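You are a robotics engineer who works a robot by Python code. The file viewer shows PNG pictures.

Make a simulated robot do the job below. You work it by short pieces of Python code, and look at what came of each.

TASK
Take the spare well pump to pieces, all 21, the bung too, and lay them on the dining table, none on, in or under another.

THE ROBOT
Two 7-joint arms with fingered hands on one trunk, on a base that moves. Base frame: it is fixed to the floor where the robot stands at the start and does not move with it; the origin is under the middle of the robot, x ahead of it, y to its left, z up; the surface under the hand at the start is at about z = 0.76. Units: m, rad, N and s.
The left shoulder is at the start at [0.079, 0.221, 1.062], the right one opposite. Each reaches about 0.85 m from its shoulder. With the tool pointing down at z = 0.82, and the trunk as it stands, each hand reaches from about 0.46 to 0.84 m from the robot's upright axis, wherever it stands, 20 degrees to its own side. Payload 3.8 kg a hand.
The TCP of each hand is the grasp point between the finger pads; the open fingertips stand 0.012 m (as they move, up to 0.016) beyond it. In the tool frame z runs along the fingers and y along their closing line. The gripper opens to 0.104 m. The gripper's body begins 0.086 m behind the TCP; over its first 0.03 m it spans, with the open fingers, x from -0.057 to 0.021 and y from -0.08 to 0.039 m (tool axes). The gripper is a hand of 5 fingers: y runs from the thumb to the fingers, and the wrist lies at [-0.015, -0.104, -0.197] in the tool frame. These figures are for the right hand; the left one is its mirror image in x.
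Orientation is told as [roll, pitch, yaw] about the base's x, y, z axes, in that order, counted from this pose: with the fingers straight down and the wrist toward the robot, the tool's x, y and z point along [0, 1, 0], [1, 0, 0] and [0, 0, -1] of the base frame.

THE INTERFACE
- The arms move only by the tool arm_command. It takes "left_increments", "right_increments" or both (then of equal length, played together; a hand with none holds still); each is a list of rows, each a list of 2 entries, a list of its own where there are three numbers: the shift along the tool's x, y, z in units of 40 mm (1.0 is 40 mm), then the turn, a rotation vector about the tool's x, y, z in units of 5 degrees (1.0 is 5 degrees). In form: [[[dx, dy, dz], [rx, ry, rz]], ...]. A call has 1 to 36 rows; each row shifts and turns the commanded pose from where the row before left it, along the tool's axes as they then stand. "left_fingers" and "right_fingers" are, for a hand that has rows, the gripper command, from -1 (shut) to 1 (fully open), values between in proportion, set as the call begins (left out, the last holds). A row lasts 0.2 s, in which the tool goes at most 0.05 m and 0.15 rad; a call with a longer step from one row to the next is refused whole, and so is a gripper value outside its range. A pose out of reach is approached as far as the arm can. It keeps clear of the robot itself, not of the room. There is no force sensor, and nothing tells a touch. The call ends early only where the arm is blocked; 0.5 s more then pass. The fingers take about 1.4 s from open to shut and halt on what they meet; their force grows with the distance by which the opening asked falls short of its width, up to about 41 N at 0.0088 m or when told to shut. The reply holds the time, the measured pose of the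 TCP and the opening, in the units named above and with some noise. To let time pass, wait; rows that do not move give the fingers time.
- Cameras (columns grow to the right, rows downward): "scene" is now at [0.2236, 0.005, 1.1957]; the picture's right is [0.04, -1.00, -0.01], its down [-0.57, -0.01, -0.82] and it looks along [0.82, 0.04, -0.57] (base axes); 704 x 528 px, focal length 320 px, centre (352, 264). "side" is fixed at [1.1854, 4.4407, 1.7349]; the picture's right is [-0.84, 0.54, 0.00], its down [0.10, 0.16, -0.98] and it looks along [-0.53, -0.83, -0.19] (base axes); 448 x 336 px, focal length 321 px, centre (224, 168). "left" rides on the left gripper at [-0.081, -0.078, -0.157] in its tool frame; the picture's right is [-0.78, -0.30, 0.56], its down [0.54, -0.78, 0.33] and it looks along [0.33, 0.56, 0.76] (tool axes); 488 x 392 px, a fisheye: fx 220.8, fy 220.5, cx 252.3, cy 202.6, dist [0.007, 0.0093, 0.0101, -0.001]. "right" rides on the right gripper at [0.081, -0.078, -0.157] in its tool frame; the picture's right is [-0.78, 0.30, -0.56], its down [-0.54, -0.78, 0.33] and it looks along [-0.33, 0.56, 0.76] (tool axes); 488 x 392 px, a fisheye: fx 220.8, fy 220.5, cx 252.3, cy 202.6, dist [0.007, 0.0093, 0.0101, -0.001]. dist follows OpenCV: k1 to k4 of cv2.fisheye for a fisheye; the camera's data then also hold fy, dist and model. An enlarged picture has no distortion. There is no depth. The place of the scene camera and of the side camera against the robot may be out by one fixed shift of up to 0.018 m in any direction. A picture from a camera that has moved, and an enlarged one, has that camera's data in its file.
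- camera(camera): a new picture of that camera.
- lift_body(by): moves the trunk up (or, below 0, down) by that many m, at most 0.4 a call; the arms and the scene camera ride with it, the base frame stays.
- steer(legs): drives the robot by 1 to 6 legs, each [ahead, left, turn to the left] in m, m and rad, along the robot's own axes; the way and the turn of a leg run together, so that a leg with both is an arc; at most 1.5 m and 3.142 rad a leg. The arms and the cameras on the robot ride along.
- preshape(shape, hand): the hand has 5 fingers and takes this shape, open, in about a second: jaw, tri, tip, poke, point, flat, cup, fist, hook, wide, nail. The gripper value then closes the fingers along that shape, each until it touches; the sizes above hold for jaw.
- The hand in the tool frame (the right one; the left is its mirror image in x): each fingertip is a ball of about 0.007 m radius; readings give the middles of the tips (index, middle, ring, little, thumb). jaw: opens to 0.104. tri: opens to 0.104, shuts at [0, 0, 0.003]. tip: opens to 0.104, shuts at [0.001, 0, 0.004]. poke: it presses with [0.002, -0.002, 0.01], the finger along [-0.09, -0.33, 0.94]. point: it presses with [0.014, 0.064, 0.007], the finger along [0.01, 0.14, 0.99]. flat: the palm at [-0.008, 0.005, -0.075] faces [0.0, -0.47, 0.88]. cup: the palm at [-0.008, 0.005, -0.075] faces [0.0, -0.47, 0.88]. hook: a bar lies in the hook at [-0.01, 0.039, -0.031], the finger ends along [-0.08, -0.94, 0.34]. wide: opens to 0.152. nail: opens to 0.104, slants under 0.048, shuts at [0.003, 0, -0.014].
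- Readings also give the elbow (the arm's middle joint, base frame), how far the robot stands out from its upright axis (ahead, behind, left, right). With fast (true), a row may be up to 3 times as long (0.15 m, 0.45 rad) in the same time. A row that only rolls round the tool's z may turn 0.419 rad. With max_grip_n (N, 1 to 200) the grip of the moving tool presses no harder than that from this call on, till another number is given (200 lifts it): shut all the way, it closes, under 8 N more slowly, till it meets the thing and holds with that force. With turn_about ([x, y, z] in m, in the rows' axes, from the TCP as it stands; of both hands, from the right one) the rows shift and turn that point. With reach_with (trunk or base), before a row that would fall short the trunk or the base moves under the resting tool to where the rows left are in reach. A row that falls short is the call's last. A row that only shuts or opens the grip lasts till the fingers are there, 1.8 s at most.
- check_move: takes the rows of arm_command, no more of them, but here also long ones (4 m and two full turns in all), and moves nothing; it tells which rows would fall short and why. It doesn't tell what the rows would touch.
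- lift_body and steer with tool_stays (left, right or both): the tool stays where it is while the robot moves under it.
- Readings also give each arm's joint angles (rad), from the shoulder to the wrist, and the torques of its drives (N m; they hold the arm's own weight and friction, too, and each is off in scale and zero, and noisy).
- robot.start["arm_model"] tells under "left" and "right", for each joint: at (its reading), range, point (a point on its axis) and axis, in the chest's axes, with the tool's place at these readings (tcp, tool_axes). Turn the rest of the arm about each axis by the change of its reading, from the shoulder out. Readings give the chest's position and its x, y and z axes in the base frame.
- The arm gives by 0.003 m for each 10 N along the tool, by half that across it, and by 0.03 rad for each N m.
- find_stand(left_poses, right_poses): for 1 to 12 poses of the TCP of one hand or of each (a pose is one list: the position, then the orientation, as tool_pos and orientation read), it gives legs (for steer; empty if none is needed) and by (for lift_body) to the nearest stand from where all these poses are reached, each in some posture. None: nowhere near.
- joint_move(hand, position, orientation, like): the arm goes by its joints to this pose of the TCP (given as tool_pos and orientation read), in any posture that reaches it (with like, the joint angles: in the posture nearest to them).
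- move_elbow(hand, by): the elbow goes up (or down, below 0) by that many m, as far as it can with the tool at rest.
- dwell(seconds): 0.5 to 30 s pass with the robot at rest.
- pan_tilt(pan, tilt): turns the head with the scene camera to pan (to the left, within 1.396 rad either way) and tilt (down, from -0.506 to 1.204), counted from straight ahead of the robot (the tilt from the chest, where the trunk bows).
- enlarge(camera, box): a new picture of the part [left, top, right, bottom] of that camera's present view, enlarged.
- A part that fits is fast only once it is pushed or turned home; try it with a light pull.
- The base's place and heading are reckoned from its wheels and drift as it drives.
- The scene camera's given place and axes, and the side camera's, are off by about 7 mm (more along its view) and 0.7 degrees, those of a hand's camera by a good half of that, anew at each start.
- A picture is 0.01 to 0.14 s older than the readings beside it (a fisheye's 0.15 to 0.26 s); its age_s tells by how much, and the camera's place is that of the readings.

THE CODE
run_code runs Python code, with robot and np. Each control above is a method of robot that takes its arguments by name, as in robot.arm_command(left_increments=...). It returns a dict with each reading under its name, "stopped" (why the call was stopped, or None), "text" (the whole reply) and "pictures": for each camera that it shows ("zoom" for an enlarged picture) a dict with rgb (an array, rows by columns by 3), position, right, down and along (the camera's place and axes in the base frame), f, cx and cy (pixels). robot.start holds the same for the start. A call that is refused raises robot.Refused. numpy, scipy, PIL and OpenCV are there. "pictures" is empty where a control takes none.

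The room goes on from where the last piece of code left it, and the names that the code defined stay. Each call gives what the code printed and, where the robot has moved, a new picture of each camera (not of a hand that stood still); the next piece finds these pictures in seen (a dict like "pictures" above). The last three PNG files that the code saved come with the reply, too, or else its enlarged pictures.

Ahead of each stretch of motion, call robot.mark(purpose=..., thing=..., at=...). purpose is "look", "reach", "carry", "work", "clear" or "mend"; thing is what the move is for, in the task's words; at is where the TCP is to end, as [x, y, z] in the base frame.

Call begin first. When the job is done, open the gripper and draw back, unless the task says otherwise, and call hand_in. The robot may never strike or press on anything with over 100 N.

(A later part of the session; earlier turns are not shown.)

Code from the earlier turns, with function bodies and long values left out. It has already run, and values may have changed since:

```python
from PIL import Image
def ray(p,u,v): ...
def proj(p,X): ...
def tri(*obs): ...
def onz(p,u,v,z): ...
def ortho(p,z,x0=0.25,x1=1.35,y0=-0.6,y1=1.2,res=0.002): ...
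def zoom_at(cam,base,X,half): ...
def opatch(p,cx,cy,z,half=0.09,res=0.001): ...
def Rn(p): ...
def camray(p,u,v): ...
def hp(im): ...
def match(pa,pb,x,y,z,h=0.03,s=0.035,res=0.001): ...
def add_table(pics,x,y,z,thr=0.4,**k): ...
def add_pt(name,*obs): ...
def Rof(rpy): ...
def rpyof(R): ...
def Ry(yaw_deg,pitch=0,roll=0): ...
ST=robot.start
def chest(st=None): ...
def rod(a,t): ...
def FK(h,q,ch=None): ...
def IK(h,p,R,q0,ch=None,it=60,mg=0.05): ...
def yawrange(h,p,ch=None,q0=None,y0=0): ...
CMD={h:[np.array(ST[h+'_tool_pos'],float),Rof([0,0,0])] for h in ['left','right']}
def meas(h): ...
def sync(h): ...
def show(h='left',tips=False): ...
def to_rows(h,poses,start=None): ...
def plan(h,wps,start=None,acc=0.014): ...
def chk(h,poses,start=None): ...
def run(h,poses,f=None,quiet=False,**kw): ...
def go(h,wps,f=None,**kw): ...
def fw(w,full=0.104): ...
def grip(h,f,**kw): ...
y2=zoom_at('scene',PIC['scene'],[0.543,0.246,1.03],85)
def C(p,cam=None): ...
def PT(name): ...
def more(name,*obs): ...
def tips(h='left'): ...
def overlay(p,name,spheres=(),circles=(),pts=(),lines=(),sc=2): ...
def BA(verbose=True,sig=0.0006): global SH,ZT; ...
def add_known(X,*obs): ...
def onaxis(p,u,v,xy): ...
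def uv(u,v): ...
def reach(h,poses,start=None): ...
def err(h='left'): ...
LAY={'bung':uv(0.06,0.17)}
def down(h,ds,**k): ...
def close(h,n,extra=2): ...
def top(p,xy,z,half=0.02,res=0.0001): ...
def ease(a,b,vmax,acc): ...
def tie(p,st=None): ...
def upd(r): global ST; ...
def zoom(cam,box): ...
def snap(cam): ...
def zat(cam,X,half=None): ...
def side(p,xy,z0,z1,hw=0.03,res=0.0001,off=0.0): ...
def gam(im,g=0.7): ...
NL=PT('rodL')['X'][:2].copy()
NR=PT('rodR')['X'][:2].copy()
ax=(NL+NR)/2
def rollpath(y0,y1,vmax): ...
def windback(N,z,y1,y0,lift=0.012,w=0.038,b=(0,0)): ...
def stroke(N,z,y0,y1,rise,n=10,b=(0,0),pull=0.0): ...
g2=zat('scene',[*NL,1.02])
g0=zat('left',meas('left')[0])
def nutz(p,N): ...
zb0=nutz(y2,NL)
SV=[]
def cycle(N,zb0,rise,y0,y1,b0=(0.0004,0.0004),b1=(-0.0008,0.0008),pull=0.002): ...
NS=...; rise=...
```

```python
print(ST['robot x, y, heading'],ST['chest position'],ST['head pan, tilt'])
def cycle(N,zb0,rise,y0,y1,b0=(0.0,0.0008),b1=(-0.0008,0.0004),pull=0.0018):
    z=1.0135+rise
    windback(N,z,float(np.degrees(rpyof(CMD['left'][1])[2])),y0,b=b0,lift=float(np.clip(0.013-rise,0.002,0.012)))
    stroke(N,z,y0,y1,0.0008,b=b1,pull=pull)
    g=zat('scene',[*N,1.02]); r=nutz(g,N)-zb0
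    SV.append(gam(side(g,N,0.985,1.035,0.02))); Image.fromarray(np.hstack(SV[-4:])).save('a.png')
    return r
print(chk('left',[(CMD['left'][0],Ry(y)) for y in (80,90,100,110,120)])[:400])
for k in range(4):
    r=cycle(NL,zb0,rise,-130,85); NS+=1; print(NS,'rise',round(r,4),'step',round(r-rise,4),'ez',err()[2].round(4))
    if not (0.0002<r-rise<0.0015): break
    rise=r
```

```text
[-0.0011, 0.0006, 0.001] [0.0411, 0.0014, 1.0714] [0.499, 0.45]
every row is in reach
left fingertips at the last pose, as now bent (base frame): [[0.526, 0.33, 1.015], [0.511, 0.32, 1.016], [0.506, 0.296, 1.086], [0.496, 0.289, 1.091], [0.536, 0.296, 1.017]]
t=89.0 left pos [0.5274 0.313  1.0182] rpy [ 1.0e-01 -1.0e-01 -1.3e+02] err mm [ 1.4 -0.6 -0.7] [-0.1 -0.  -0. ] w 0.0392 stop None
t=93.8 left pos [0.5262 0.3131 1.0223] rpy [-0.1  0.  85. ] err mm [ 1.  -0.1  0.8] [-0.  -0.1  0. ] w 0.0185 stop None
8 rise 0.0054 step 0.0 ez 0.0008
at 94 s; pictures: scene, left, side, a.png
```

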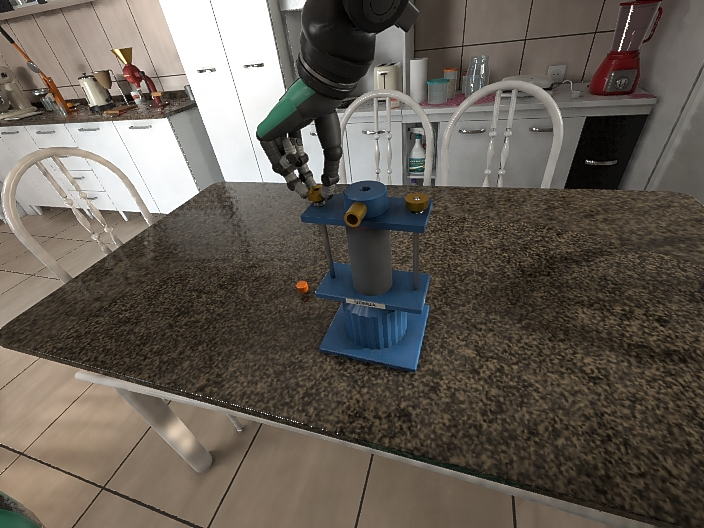

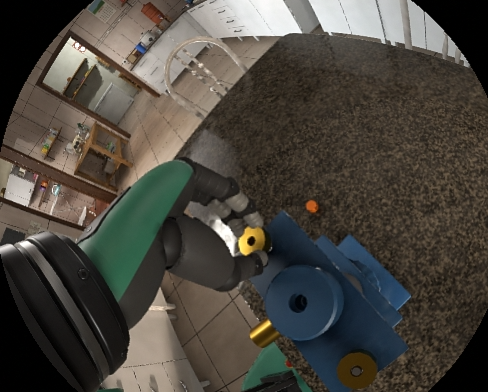

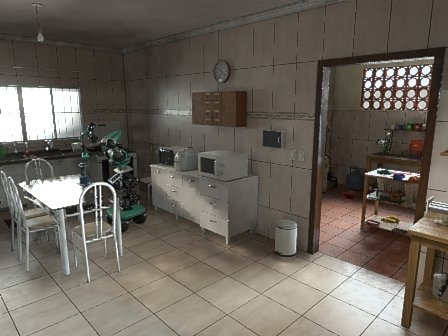

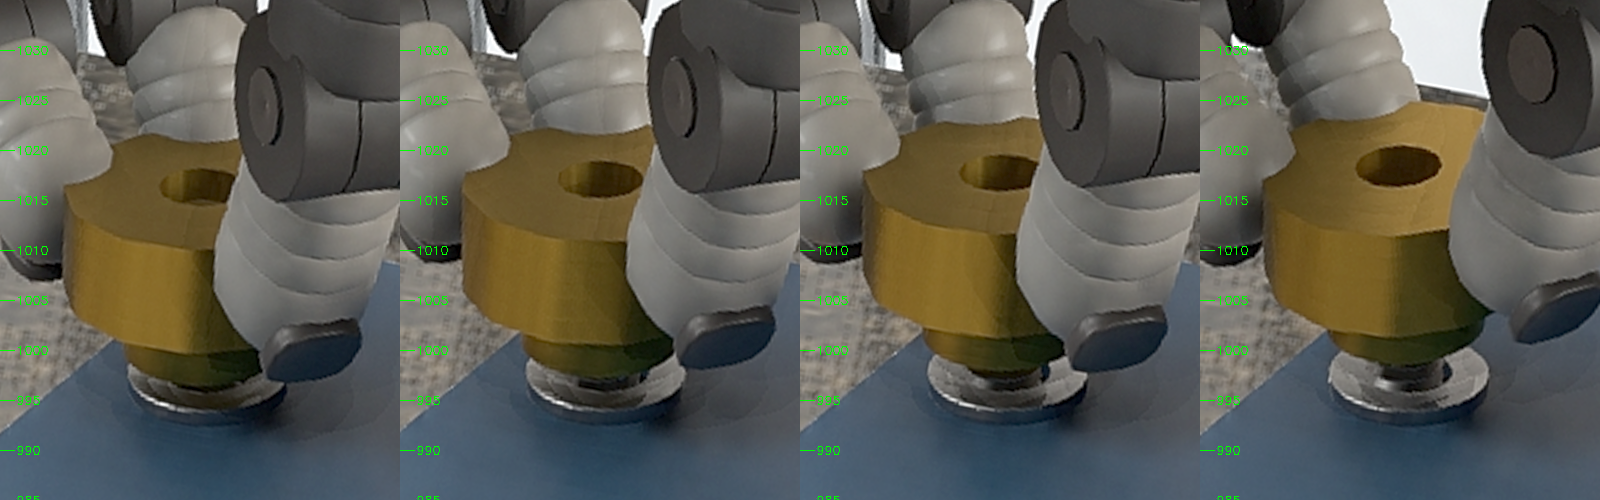

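```python
robot.mark(purpose='carry',thing='left tie-rod nut',at=[*uv(-0.01,0.17),0.777])
p0=CMD['left'][0].copy()
run('left',[(p0+[0,0,d],CMD['left'][1]) for d in (0.0015,0.004,0.007,0.011,0.016,0.021,0.025)]); show('left',True)
g=zat('scene',[*NL,1.03]); Image.fromarray(gam(side(g,NL,0.985,1.06,0.03))).save('a.png')
```

```text
t=96.1 left pos [0.5254 0.3122 1.046 ] rpy [-0.1  0.  85. ] err mm [ 0.2 -1.  -0.5] [-0.  -0.1  0. ] w 0.0183 stop None
t=96.1 left pos [0.5254 0.3122 1.046 ] rpy [-0.1  0.  85. ] err mm [ 0.2 -1.  -0.5] [-0.  -0.1  0. ] w 0.0183 stop None
  tips [[-0.0087, 0.0138, 0.0036], [0.009, 0.0154, 0.0043], [0.0253, -0.0049, -0.0659], [0.0367, -0.0052, -0.0712], [0.0007, -0.0164, 0.003]] 
  q [-0.272, 2.503, 0.686, 1.677, 1.778, -1.768, 2.077] tau [13.09, 4.38, 6.15, -5.23, -0.77, -0.27, 0.0] chest [0.0401, 0.0005, 1.0726]
at 96 s; pictures: scene, left, side, a.png
```

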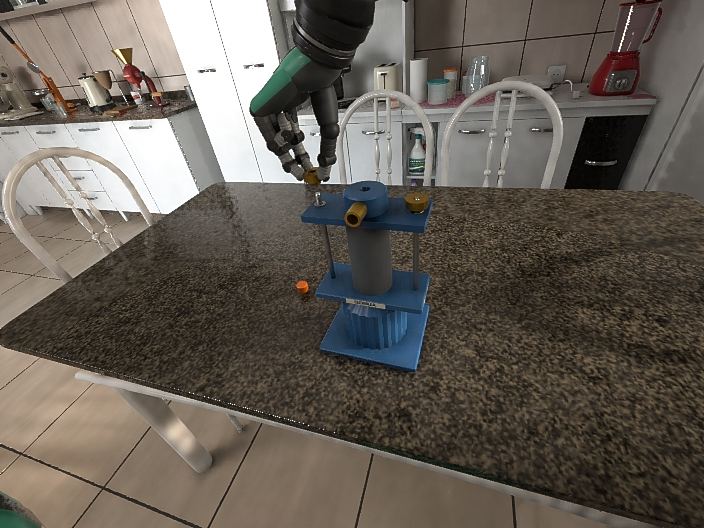

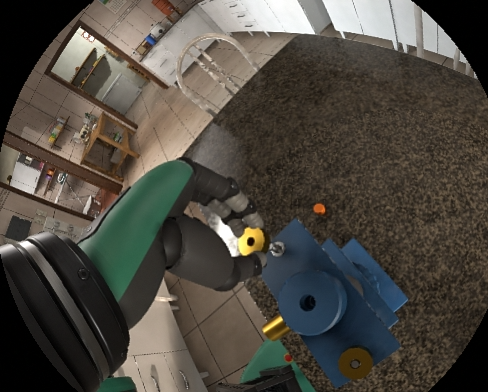

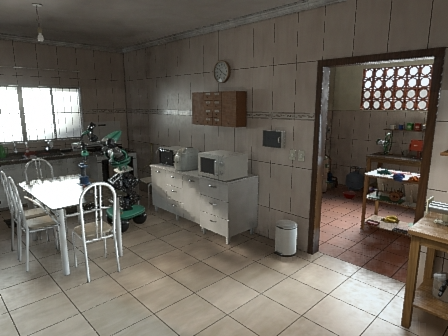

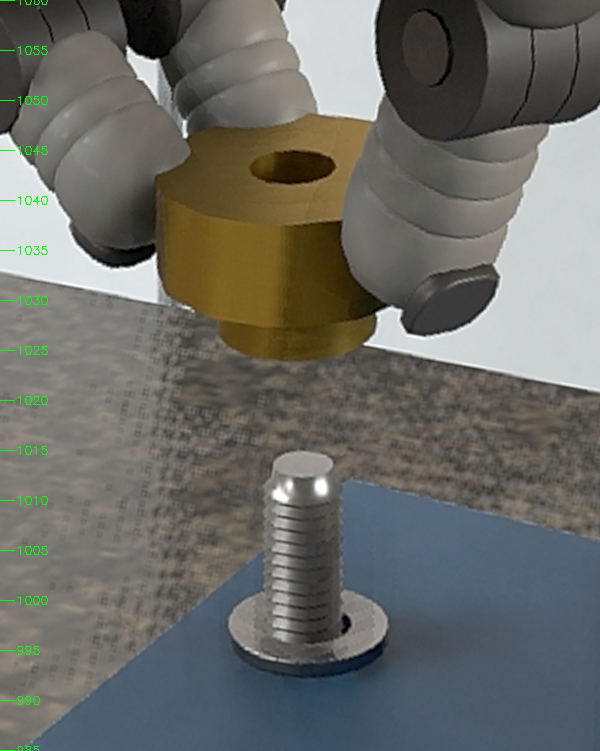

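```python
ZT=0.7595
LAY['nutL']=t=uv(-0.01,0.17)
P=plan('left',[([*t,1.05],Ry(30),0.04,0.05),([*t,0.9],Ry(-22),0.044,0.03),([*t,0.795],Ry(-30),0.044,0),([*t,ZT+0.0195],None,0.006)]); print(len(P),chk('left',P)[:30])
run('left',P); show('left',True)
g=zat('scene',[*t,0.775]); a1=gam(side(g,meas('left')[0][:2],0.74,0.81,0.035))
Image.fromarray(a1).save('a.png')
```

```text
22 every row is in reach
left fin
t=100.9 left pos [0.4952 0.4113 0.7786] rpy [ -0.3  -0.1 -29.7] err mm [-0.7 -1.7 -0.4] [-0.4  0.1  0.3] w 0.0182 stop None
t=100.9 left pos [0.4952 0.4113 0.7786] rpy [ -0.3  -0.1 -29.7] err mm [-0.7 -1.7 -0.4] [-0.4  0.1  0.3] w 0.0182 stop None
  tips [[-0.0088, 0.0142, 0.0041], [0.009, 0.0154, 0.0043], [0.0253, -0.0049, -0.0659], [0.0367, -0.0052, -0.0712], [0.001, -0.0168, 0.0023]] 
  q [0.024, 1.176, 0.25, 1.817, 1.463, -1.077, -0.436] tau [8.77, 10.73, 9.01, 2.8, 0.33, 0.77, -0.03] chest [0.0401, 0.0006, 1.0725]
at 101 s; pictures: scene, left, side, a.png
```

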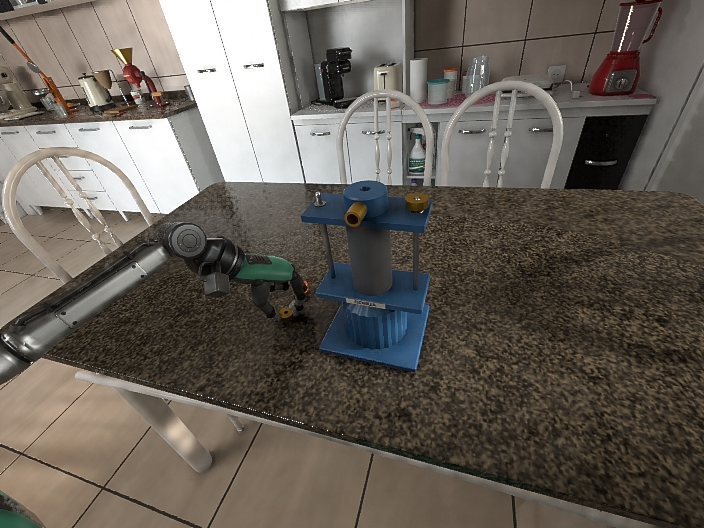

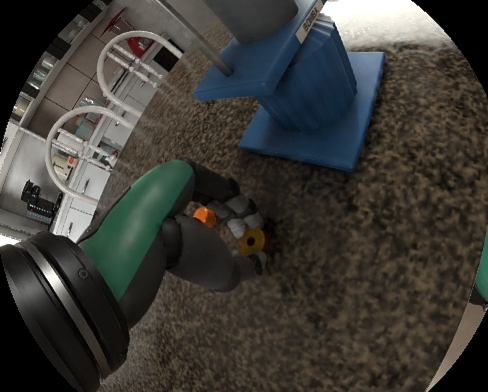

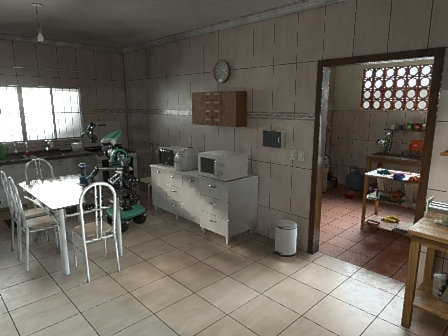

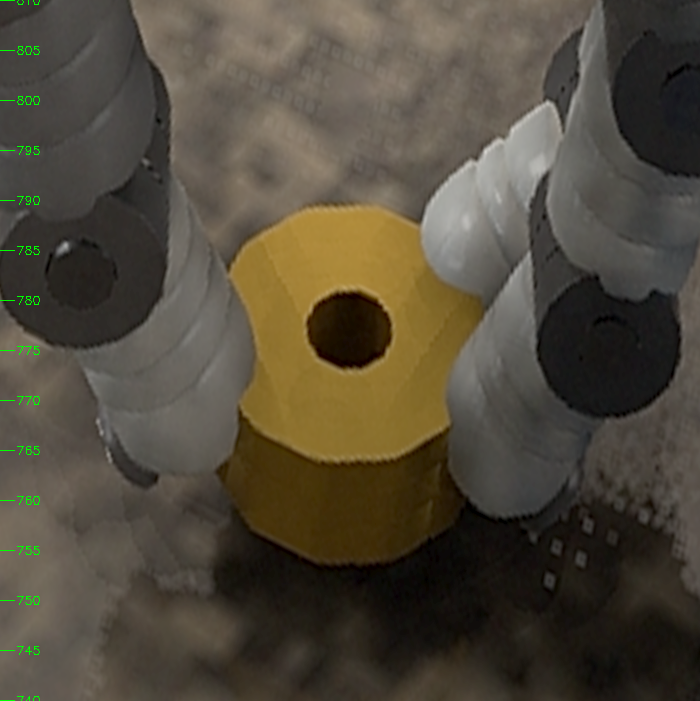

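```python
print(ST['left_elbow'])
down('left',[0.0012])
robot.mark(purpose='clear',thing='left tie-rod nut',at=[*t,0.83])
grip('left',fw(0.040))
for y0 in (-135,-125,-115,-105):
    P=plan('left',[([*t,0.82],None,0.02,0.01),([*t,1.07],Ry(-60),0.044,0.06),([*NR,1.07],Ry(y0+8),0.04,0.03),([*NR,1.028],Ry(y0),0.012)])
    P2=P[2::3]+[P[-1]]+[([*NR,1.013],Ry(y)) for y in np.arange(y0,80,10)]
    print(y0,len(P),len(P2),chk('left',P2)[:420])
```

```text
[0.0835, 0.4928, 0.9524]
t=101.3 left pos [0.4957 0.4114 0.7779] rpy [ -0.2  -0.1 -29.7] err mm [-0.2 -1.6  0.1] [-0.3  0.   0.3] w 0.0183 stop None
t=103.0 left pos [0.4957 0.4114 0.7781] rpy [ -0.2  -0.1 -29.6] err mm [-0.2 -1.6  0.3] [-0.3  0.   0.4] w 0.0393 stop None
-135 20 29 every row is in reach
left fingertips at the last pose, as now bent (base frame): [[0.563, 0.205, 1.008], [0.546, 0.21, 1.008], [0.522, 0.181, 1.067], [0.51, 0.184, 1.075], [0.54, 0.155, 1.009]]
-125 19 28 every row is in reach
left fingertips at the last pose, as now bent (base frame): [[0.563, 0.206, 1.008], [0.546, 0.21, 1.008], [0.522, 0.181, 1.067], [0.51, 0.185, 1.075], [0.54, 0.155, 1.009]]
-115 17 26 every row is in reach
left fingertips at the last pose, as now bent (base frame): [[0.563, 0.205, 1.008], [0.546, 0.21, 1.008], [0.522, 0.181, 1.067], [0.51, 0.184, 1.075], [0.54, 0.155, 1.009]]
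-105 17 25 every row is in reach
left fingertips at the last pose, as now bent (base frame): [[0.563, 0.205, 1.008], [0.546, 0.21, 1.008], [0.522, 0.181, 1.067], [0.51, 0.184, 1.075], [0.541, 0.155, 1.009]]
at 103 s; pictures: scene, left, side
```

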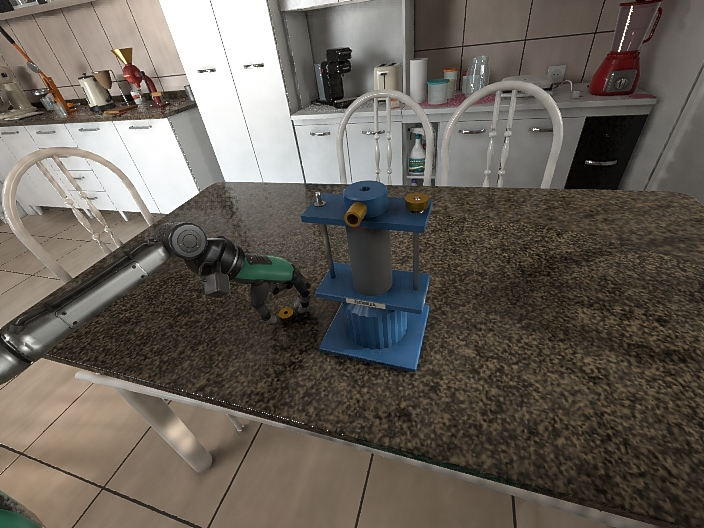

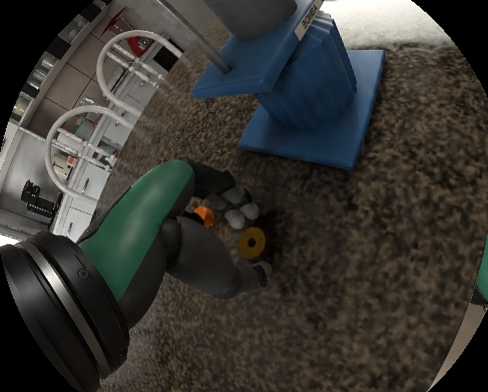

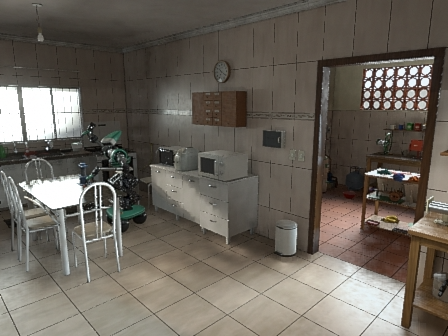

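```python
robot.mark(purpose='reach',thing='right tie-rod nut',at=[*NR,1.013])
P=plan('left',[([*t,0.82],None,0.02,0.01),([*t,1.07],Ry(-60),0.044,0.06),([*NR,1.07],Ry(-122),0.04,0.03),([*NR,1.032],Ry(-130),0.012)])
run('left',P,fw(0.038)); show('left',True)
g0=zat('left',[*NR,1.013]); T=tips(); overlay(g0,'a.png',[(x,0.007) for x in T[[0,1,4]]],[([*NR,1.0122],0.014),([*NR,1.0135],0.003)],sc=1)
gR=zat('scene',[*NR,1.02]); zb0=nutz(gR,NR); print(zb0)
```

```text
t=107.3 left pos [0.5486 0.1821 1.031 ] rpy [-1.000e-01 -1.000e-01 -1.298e+02] err mm [ 1.2 -0.4 -1. ] [-0.   0.1  0.2] w 0.0377 stop None
t=107.3 left pos [0.5486 0.1821 1.031 ] rpy [-1.000e-01 -1.000e-01 -1.298e+02] err mm [ 1.2 -0.4 -1. ] [-0.   0.1  0.2] w 0.0377 stop None
  tips [[-0.0087, 0.0255, 0.0038], [0.0098, 0.0258, 0.0039], [0.025, -0.0068, -0.0556], [0.0363, -0.0078, -0.0616], [0.0, -0.0265, 0.0033]] 
  q [-0.937, 2.56, 1.389, 1.005, 2.484, -1.897, -1.667] tau [18.25, 0.8, 7.02, -1.69, 0.83, -0.05, -0.05] chest [0.0413, -0.0006, 1.0717]
0.9977
at 107 s; pictures: scene, left, side, a.png
```

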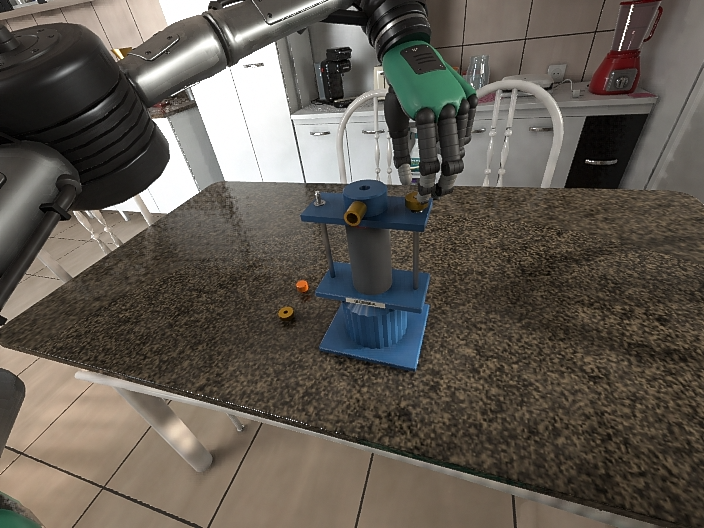

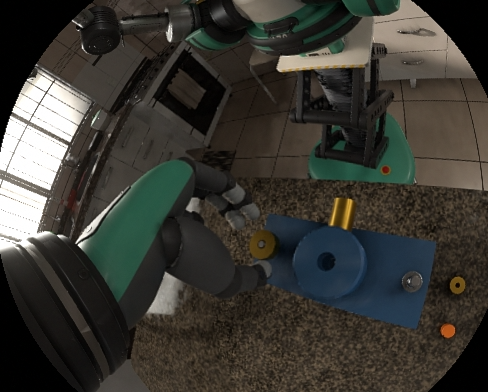

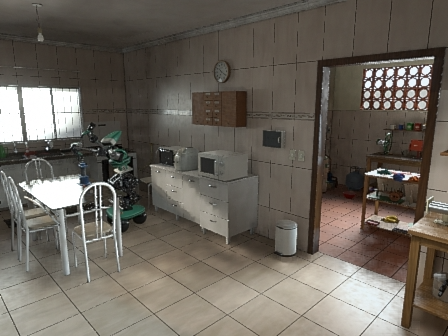

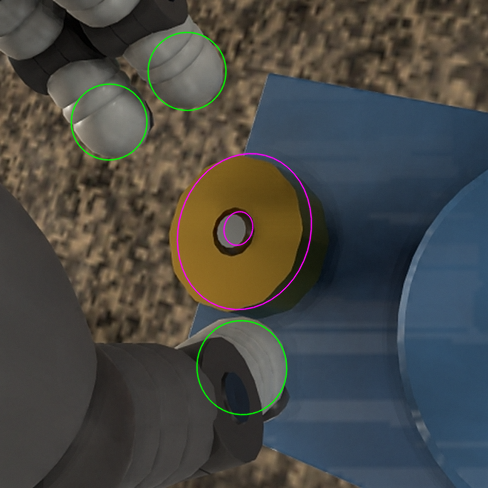

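```python
m=onz(C(g0),231,231,1.0135); print(m,NR); NR=0.5*(NR+m[:2])
go('left',[([NR[0]-0.0005,NR[1]+0.0003,1.014],None,0.008)])
robot.mark(purpose='work',thing='right tie-rod nut',at=[*NR,1.018])
stroke(NR,1.014,-130,55,0.0005,n=14,b=(-0.0008,0.0004)); show('left',True)
g=zat('scene',[*NR,1.02]); SV=[gam(side(gR,NR,0.985,1.035,0.02)),gam(side(g,NR,0.985,1.035,0.02))]; rise=nutz(g,NR)-zb0; print(rise); NS=1
Image.fromarray(np.hstack(SV[-4:])).save('a.png')
```

```text
[0.5484 0.1813 1.0135] [0.54742059 0.1824671 ]
t=108.2 left pos [0.5477 0.182  1.0111] rpy [-1.000e-01  1.000e-01 -1.297e+02] err mm [ 0.3 -0.2 -2.9] [0.1 0.1 0.3] w 0.0377 stop None
t=112.8 left pos [0.5456 0.1818 1.0134] rpy [-0.3  0.  55.1] err mm [-1.5 -0.5 -1.1] [-0.2 -0.2  0.1] w 0.0184 stop None
t=112.8 left pos [0.5456 0.1818 1.0134] rpy [-0.3  0.  55.1] err mm [-1.5 -0.5 -1.1] [-0.2 -0.2  0.1] w 0.0184 stop None
  tips [[-0.0077, 0.0158, 0.0037], [0.0089, 0.014, 0.0041], [0.0249, -0.0035, -0.0654], [0.0377, -0.0062, -0.0697], [0.001, -0.018, 0.0028]] 
  q [-0.541, 2.543, 1.061, 1.782, 1.581, -1.688, 1.941] tau [14.17, 2.02, 8.29, -4.66, -0.66, 0.76, 0.13] chest [0.0401, -0.0001, 1.073]
-9.999999999998899e-05
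at 113 s; pictures: scene, left, side, a.png
```

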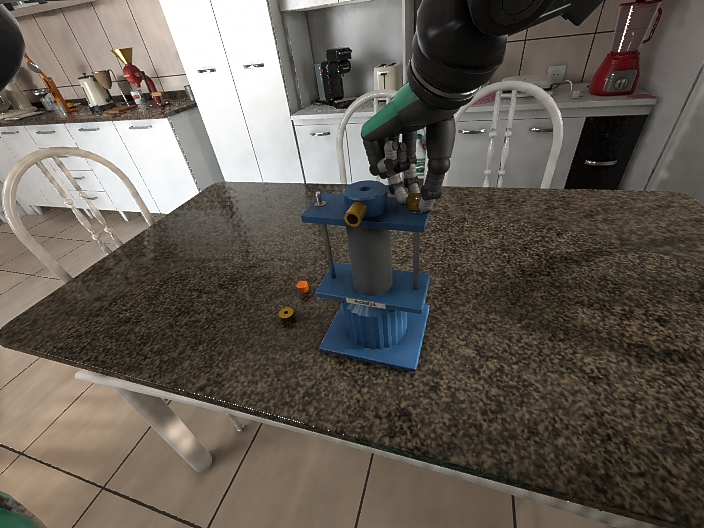

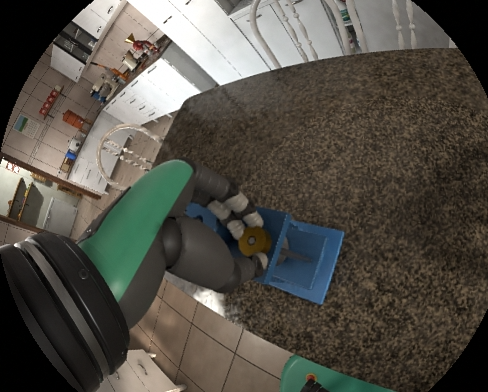

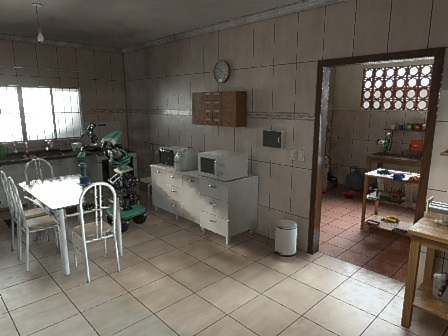

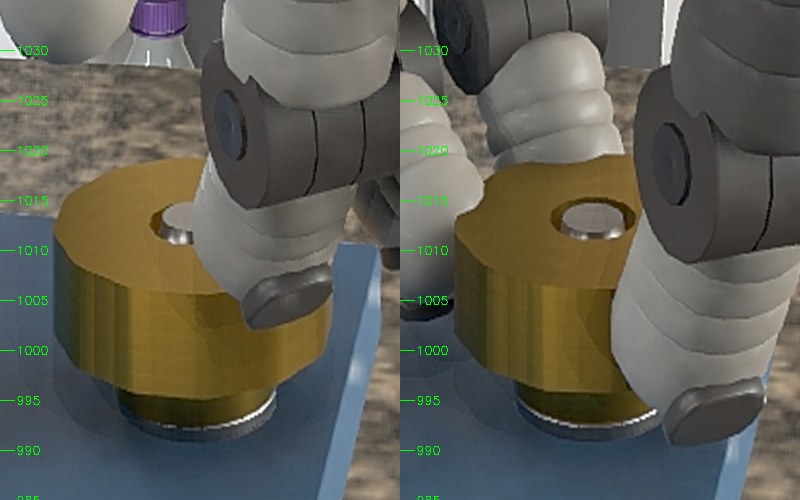

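```python
for k in range(4):
    r=cycle(NR,zb0,0.00063*NS+0.0005,-130,58,b0=(-0.0003,0.0003),b1=(0,0.0003),pull=0.0008); NS+=1; print(NS,'rise',round(r,4),'ez',err()[2].round(4))
    if abs(r-0.00063*NS)>0.0014: break
```

```text
t=117.5 left pos [0.5471 0.181  1.0136] rpy [   0.2   -0.2 -129.8] err mm [-0.5 -1.2 -1. ] [-0.3  0.   0.2] w 0.0375 stop None
t=121.9 left pos [0.5466 0.1844 1.0157] rpy [-0.3 -0.1 58.3] err mm [-1.3  2.2 -0.5] [-0.1 -0.4  0.3] w 0.0179 stop None
2 rise 0.0004 ez -0.0005
t=126.4 left pos [0.5482 0.1822 1.0145] rpy [-2.000e-01  1.000e-01 -1.297e+02] err mm [ 0.6  0.  -0.8] [0.2 0.1 0.3] w 0.0391 stop None
t=131.1 left pos [0.5462 0.1838 1.0143] rpy [-0.2  0.1 58.3] err mm [-1.7  1.6 -2.6] [-0.2 -0.1  0.3] w 0.0196 stop None
3 rise 0.0012 ez -0.0026
t=135.8 left pos [0.5492 0.181  1.015 ] rpy [-2.000e-01 -1.000e-01 -1.297e+02] err mm [ 1.6 -1.2 -0.9] [0.1 0.2 0.3] w 0.0389 stop None
t=140.3 left pos [0.5469 0.1821 1.0153] rpy [-0.2 -0.3 58.3] err mm [-1.  -0.1 -2.2] [ 0.2 -0.3  0.3] w 0.0186 stop None
4 rise 0.0017 ez -0.0022
t=144.8 left pos [0.5473 0.1806 1.0158] rpy [-1.000e-01  1.000e-01 -1.295e+02] err mm [-0.3 -1.6 -0.7] [0.1 0.  0.5] w 0.0377 stop None
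t=149.3 left pos [0.546  0.1834 1.0159] rpy [-0.2  0.3 58.5] err mm [-1.9  1.2 -2.2] [-0.3  0.   0.5] w 0.0173 stop None
5 rise 0.0025 ez -0.0022
at 149 s; pictures: scene, left, side, a.png
```

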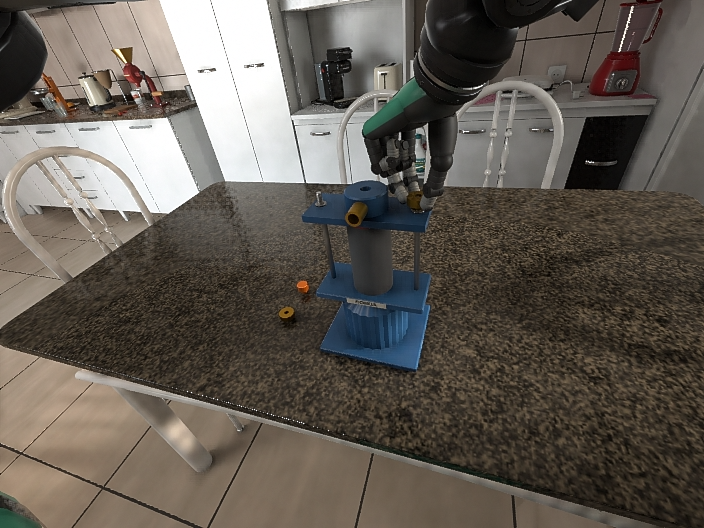

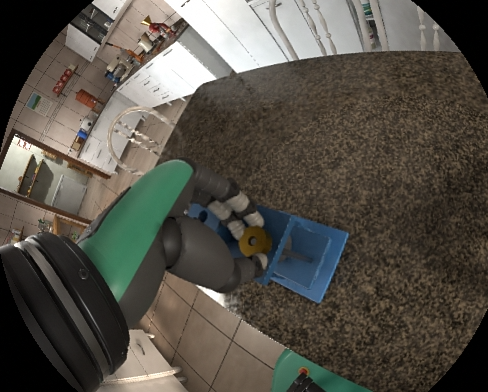

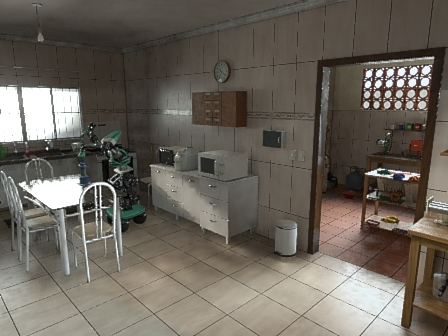

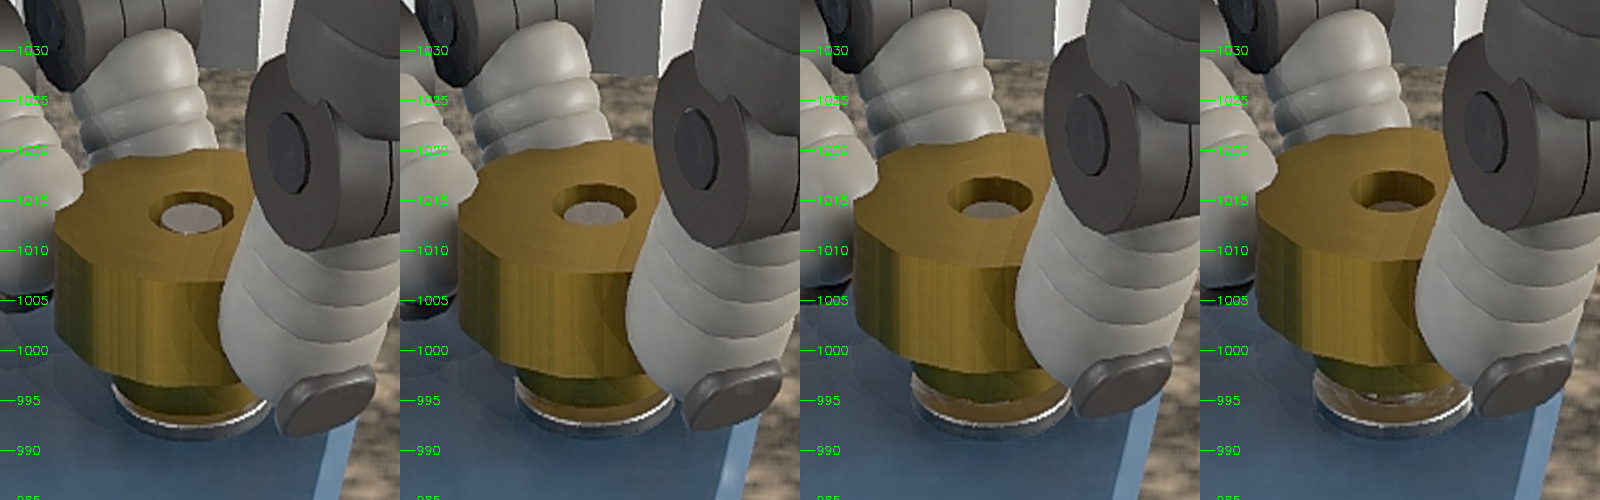

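```python
prev=r
for k in range(3):
    r=cycle(NR,zb0,0.00063*NS+0.0005,-130,60,b0=(-0.0003,0.0003),b1=(0.0003,0.0),pull=0.0012 if k<2 else 0.003); NS+=1; print(NS,'rise',round(r,4),'ez',err()[2].round(4))
    if not 0.0001<r-prev<0.0014: break
    prev=r
```

```text
t=153.8 left pos [0.5472 0.1809 1.0158] rpy [ 0.000e+00  1.000e-01 -1.297e+02] err mm [-0.4 -1.3 -1.3] [ 0.  -0.   0.3] w 0.0376 stop None
t=158.3 left pos [0.5458 0.1843 1.0163] rpy [-0.3  0.  60.4] err mm [-2.4  2.4 -2.9] [-0.1 -0.2  0.4] w 0.017 stop None
6 rise 0.0025 ez -0.0029
at 158 s; pictures: scene, side, a.png
```

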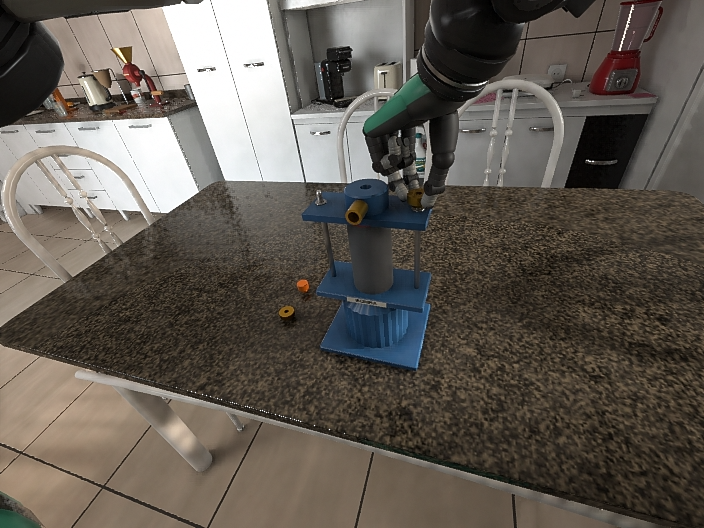

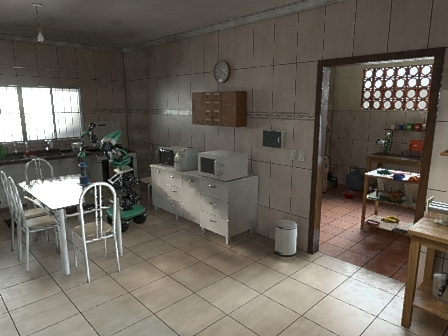

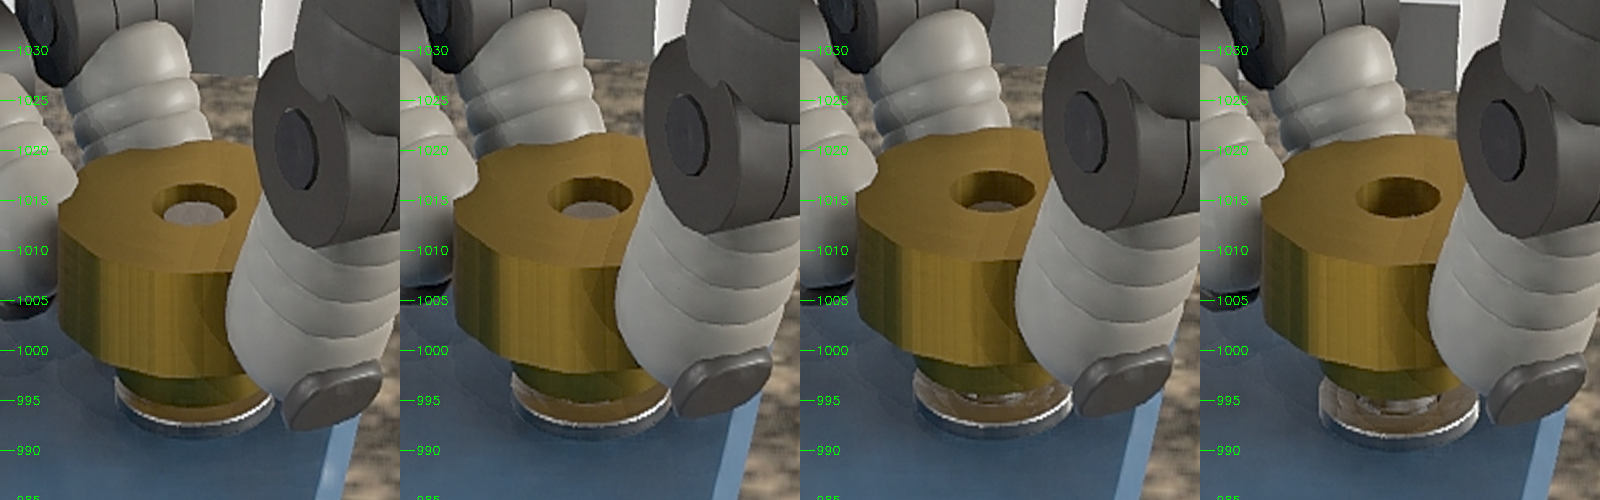

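```python
for k in range(2):
    r=cycle(NR,zb0,0.00063*NS+0.0005,-130,60,b0=(-0.0003,0.0006),b1=(0.0006,-0.0005),pull=0.001 if k<1 else 0.003); NS+=1; print(NS,'rise',round(r,4),'ez',err()[2].round(4))
```

```text
t=162.7 left pos [0.5481 0.1813 1.0171] rpy [   0.    -0.2 -129.5] err mm [ 0.5 -1.2 -0.7] [-0.1  0.1  0.5] w 0.0383 stop None
t=167.2 left pos [0.5447 0.1831 1.0159] rpy [-0.3 -0.1 60.3] err mm [-3.8  1.7 -3.7] [-0.1 -0.3  0.3] w 0.018 stop None
7 rise 0.0028 ez -0.0037
t=171.9 left pos [0.5486 0.181  1.0184] rpy [-1.000e-01 -3.000e-01 -1.298e+02] err mm [ 1.  -1.5 -0. ] [-0.2  0.3  0.2] w 0.0389 stop None
t=176.8 left pos [0.547  0.1813 1.0226] rpy [ 0.1 -0.1 60.4] err mm [-1.5 -0.1  0.4] [0.2 0.  0.4] w 0.0216 stop None
8 rise 0.0104 ez 0.0004
at 177 s; pictures: scene, left, side, a.png
```

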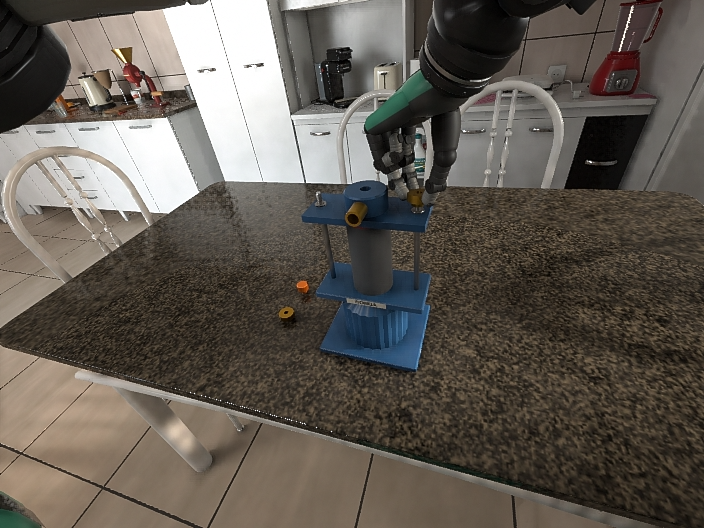

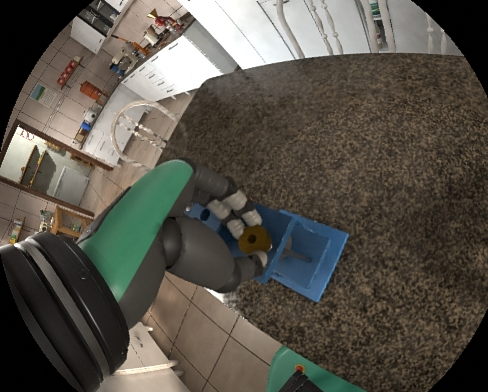

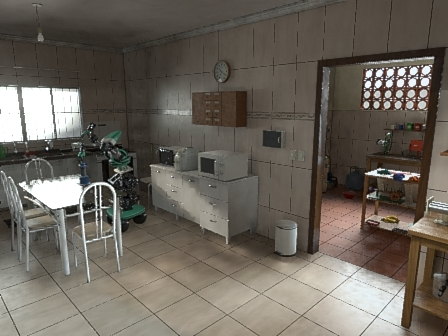

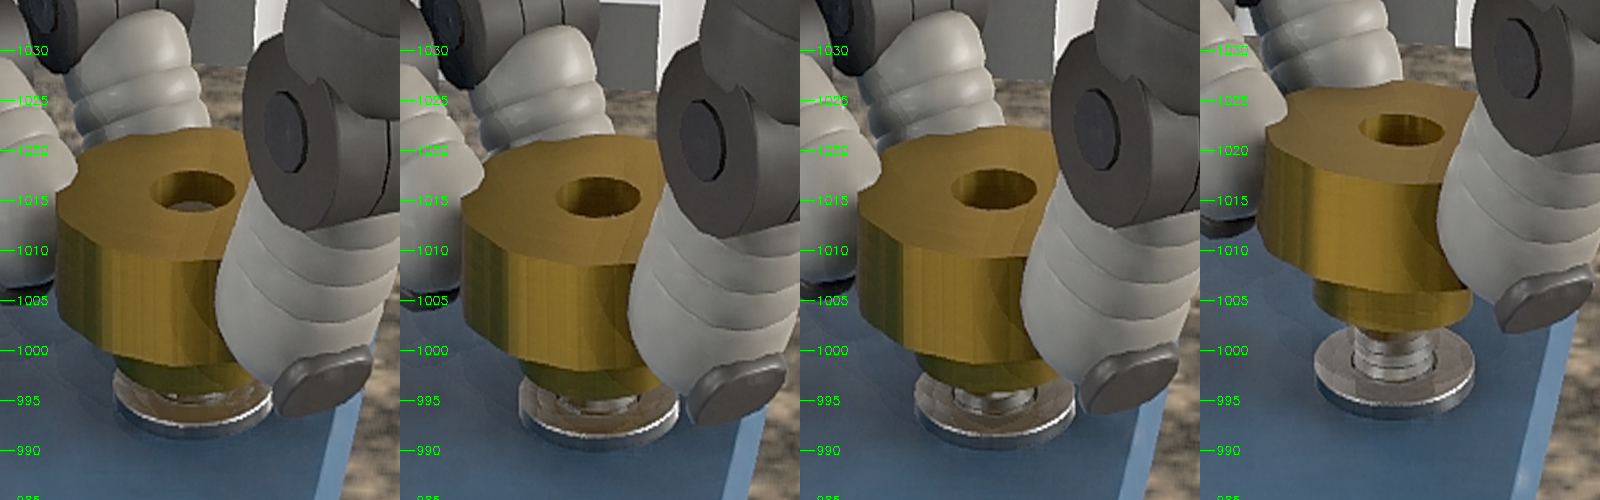

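```python
LAY['nutR']=t=uv(-0.075,0.165)
robot.mark(purpose='carry',thing='right tie-rod nut',at=[*t,0.778])
p0=CMD['left'][0].copy()
run('left',[(p0+[0.0003,0,d],CMD['left'][1]) for d in (0.002,0.005,0.009,0.014,0.021,0.029,0.036,0.04)]); show('left',True)
g=zat('scene',[*NR,1.04]); Image.fromarray(gam(side(g,NR,0.985,1.075,0.03))).save('a.png')
gp=zat('scene',[*ax,1.0],85); overlay(gp,'b.png',[],[([*n,1.0135],0.003) for n in (NL,NR)]+[([*n,0.9968],0.008) for n in (NL,NR)]+[([*ax,1.0217],0.007)],sc=2)
```

```text
t=178.9 left pos [0.5488 0.1796 1.0616] rpy [ 0.2 -0.1 60.2] err mm [-0.  -1.8 -0.6] [0.1 0.1 0.2] w 0.0202 stop None
t=178.9 left pos [0.5488 0.1796 1.0616] rpy [ 0.2 -0.1 60.2] err mm [-0.  -1.8 -0.6] [0.1 0.1 0.2] w 0.0202 stop None
  tips [[-0.0093, 0.0181, 0.0036], [0.0097, 0.0153, 0.003], [0.0253, -0.0046, -0.0659], [0.0369, -0.006, -0.0707], [-0.0011, -0.0169, 0.003]] 
  q [-0.66, 2.562, 1.299, 1.637, 1.52, -1.923, 1.918] tau [15.76, 1.54, 7.48, -3.75, -0.71, -0.23, -0.02] chest [0.0403, -0.0004, 1.072]
at 179 s; pictures: scene, left, side, a.png, b.png
```

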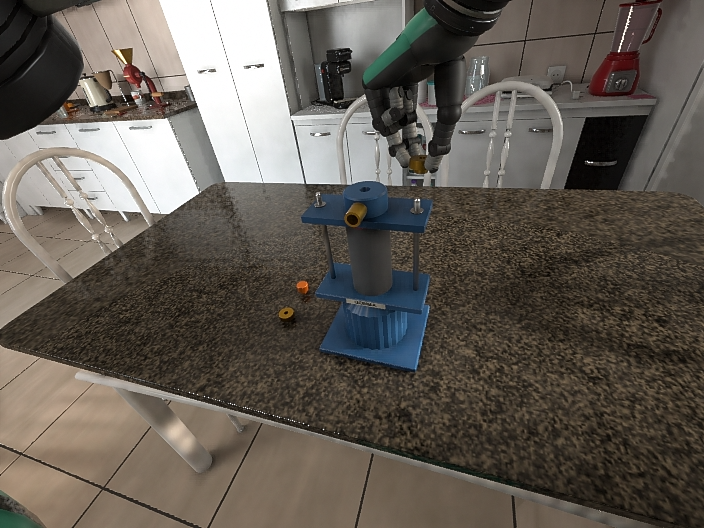

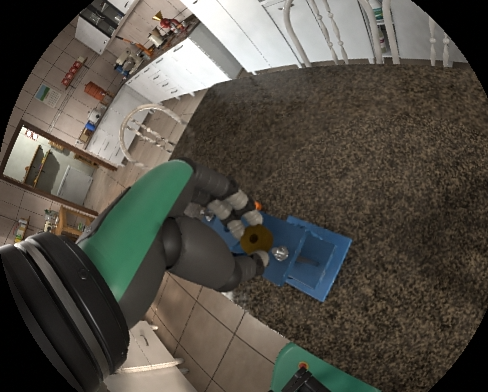

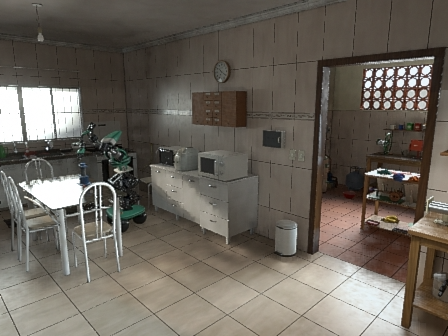

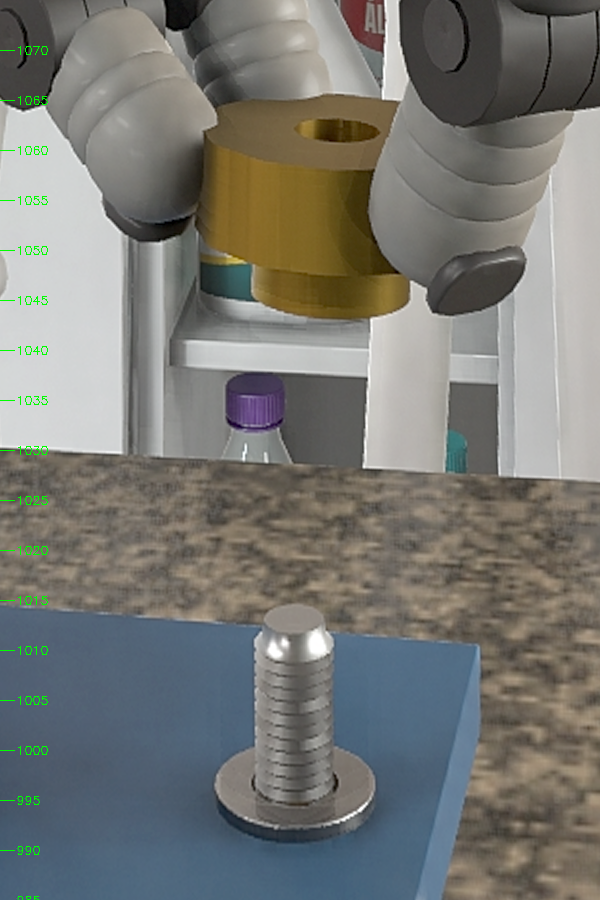

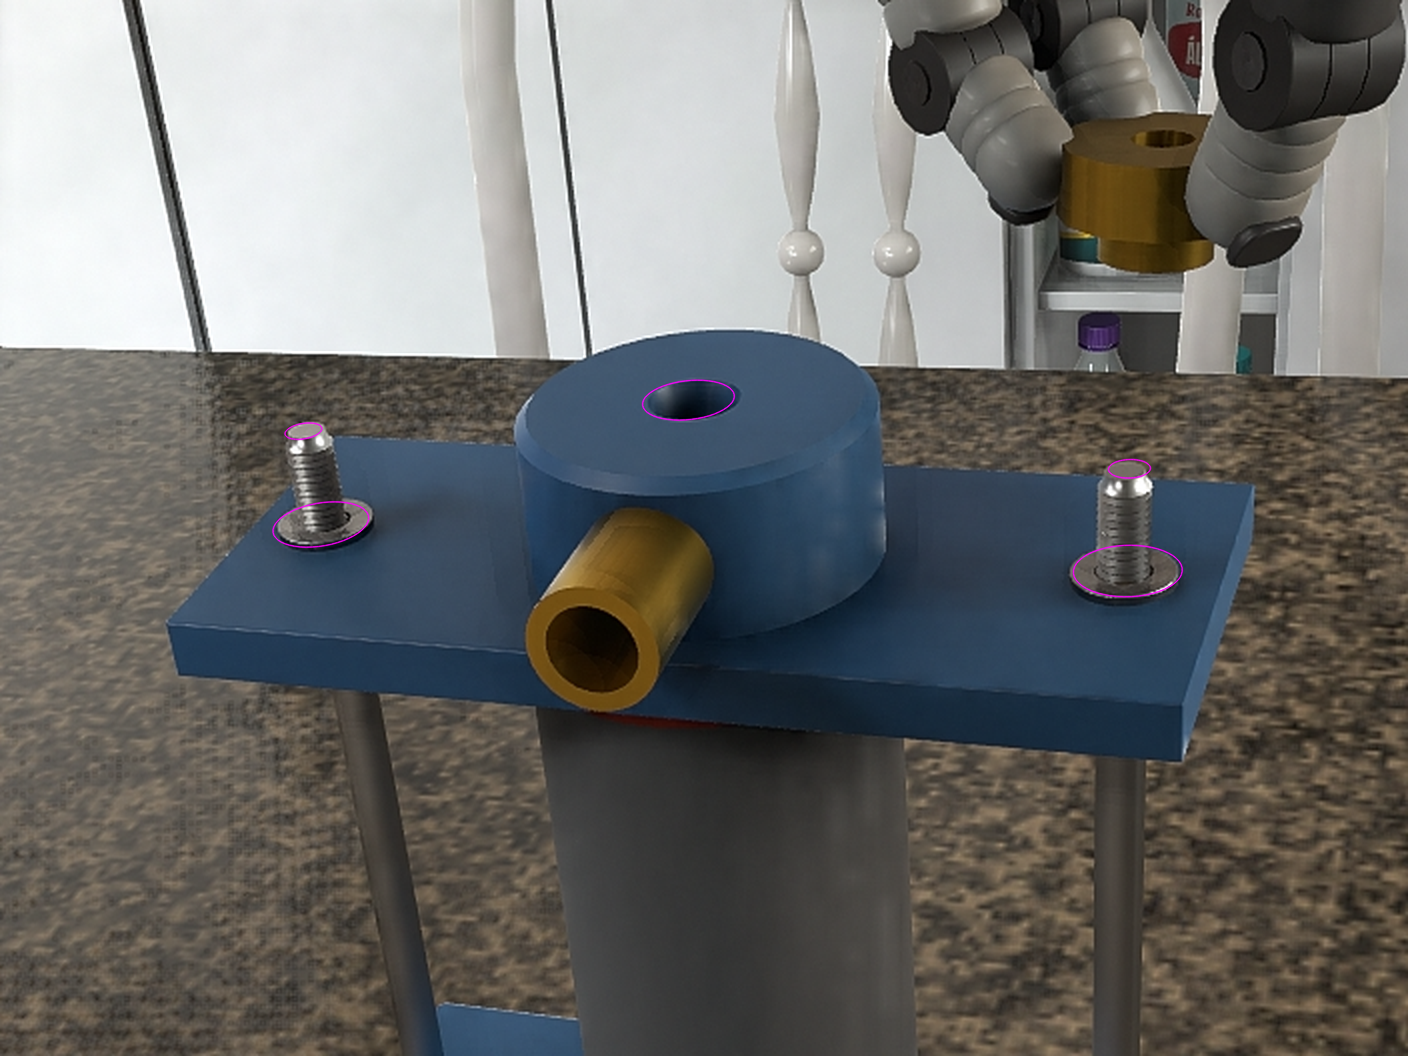

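```python
P=plan('left',[([*t,1.068],Ry(0),0.044,0.05),([*t,0.9],Ry(-30),0.044,0.03),([*t,0.795],Ry(-30),0.044,0),([*t,ZT+0.0172],None,0.006)]); print(len(P),chk('left',P)[:30])
run('left',P); print(ST['left_elbow'])
g=zat('scene',[*t,0.775]); a1=gam(side(g,meas('left')[0][:2],0.75,0.80,0.03))
Image.fromarray(a1).save('a.png')
```

```text
20 every row is in reach
left fin
t=183.4 left pos [0.4336 0.3936 0.7765] rpy [  0.1   0.1 -30. ] err mm [ 0.7 -2.6 -0.2] [0.2 0.  0. ] w 0.0216 stop None
[0.0221, 0.5011, 0.9874]
at 183 s; pictures: scene, left, side, a.png
```

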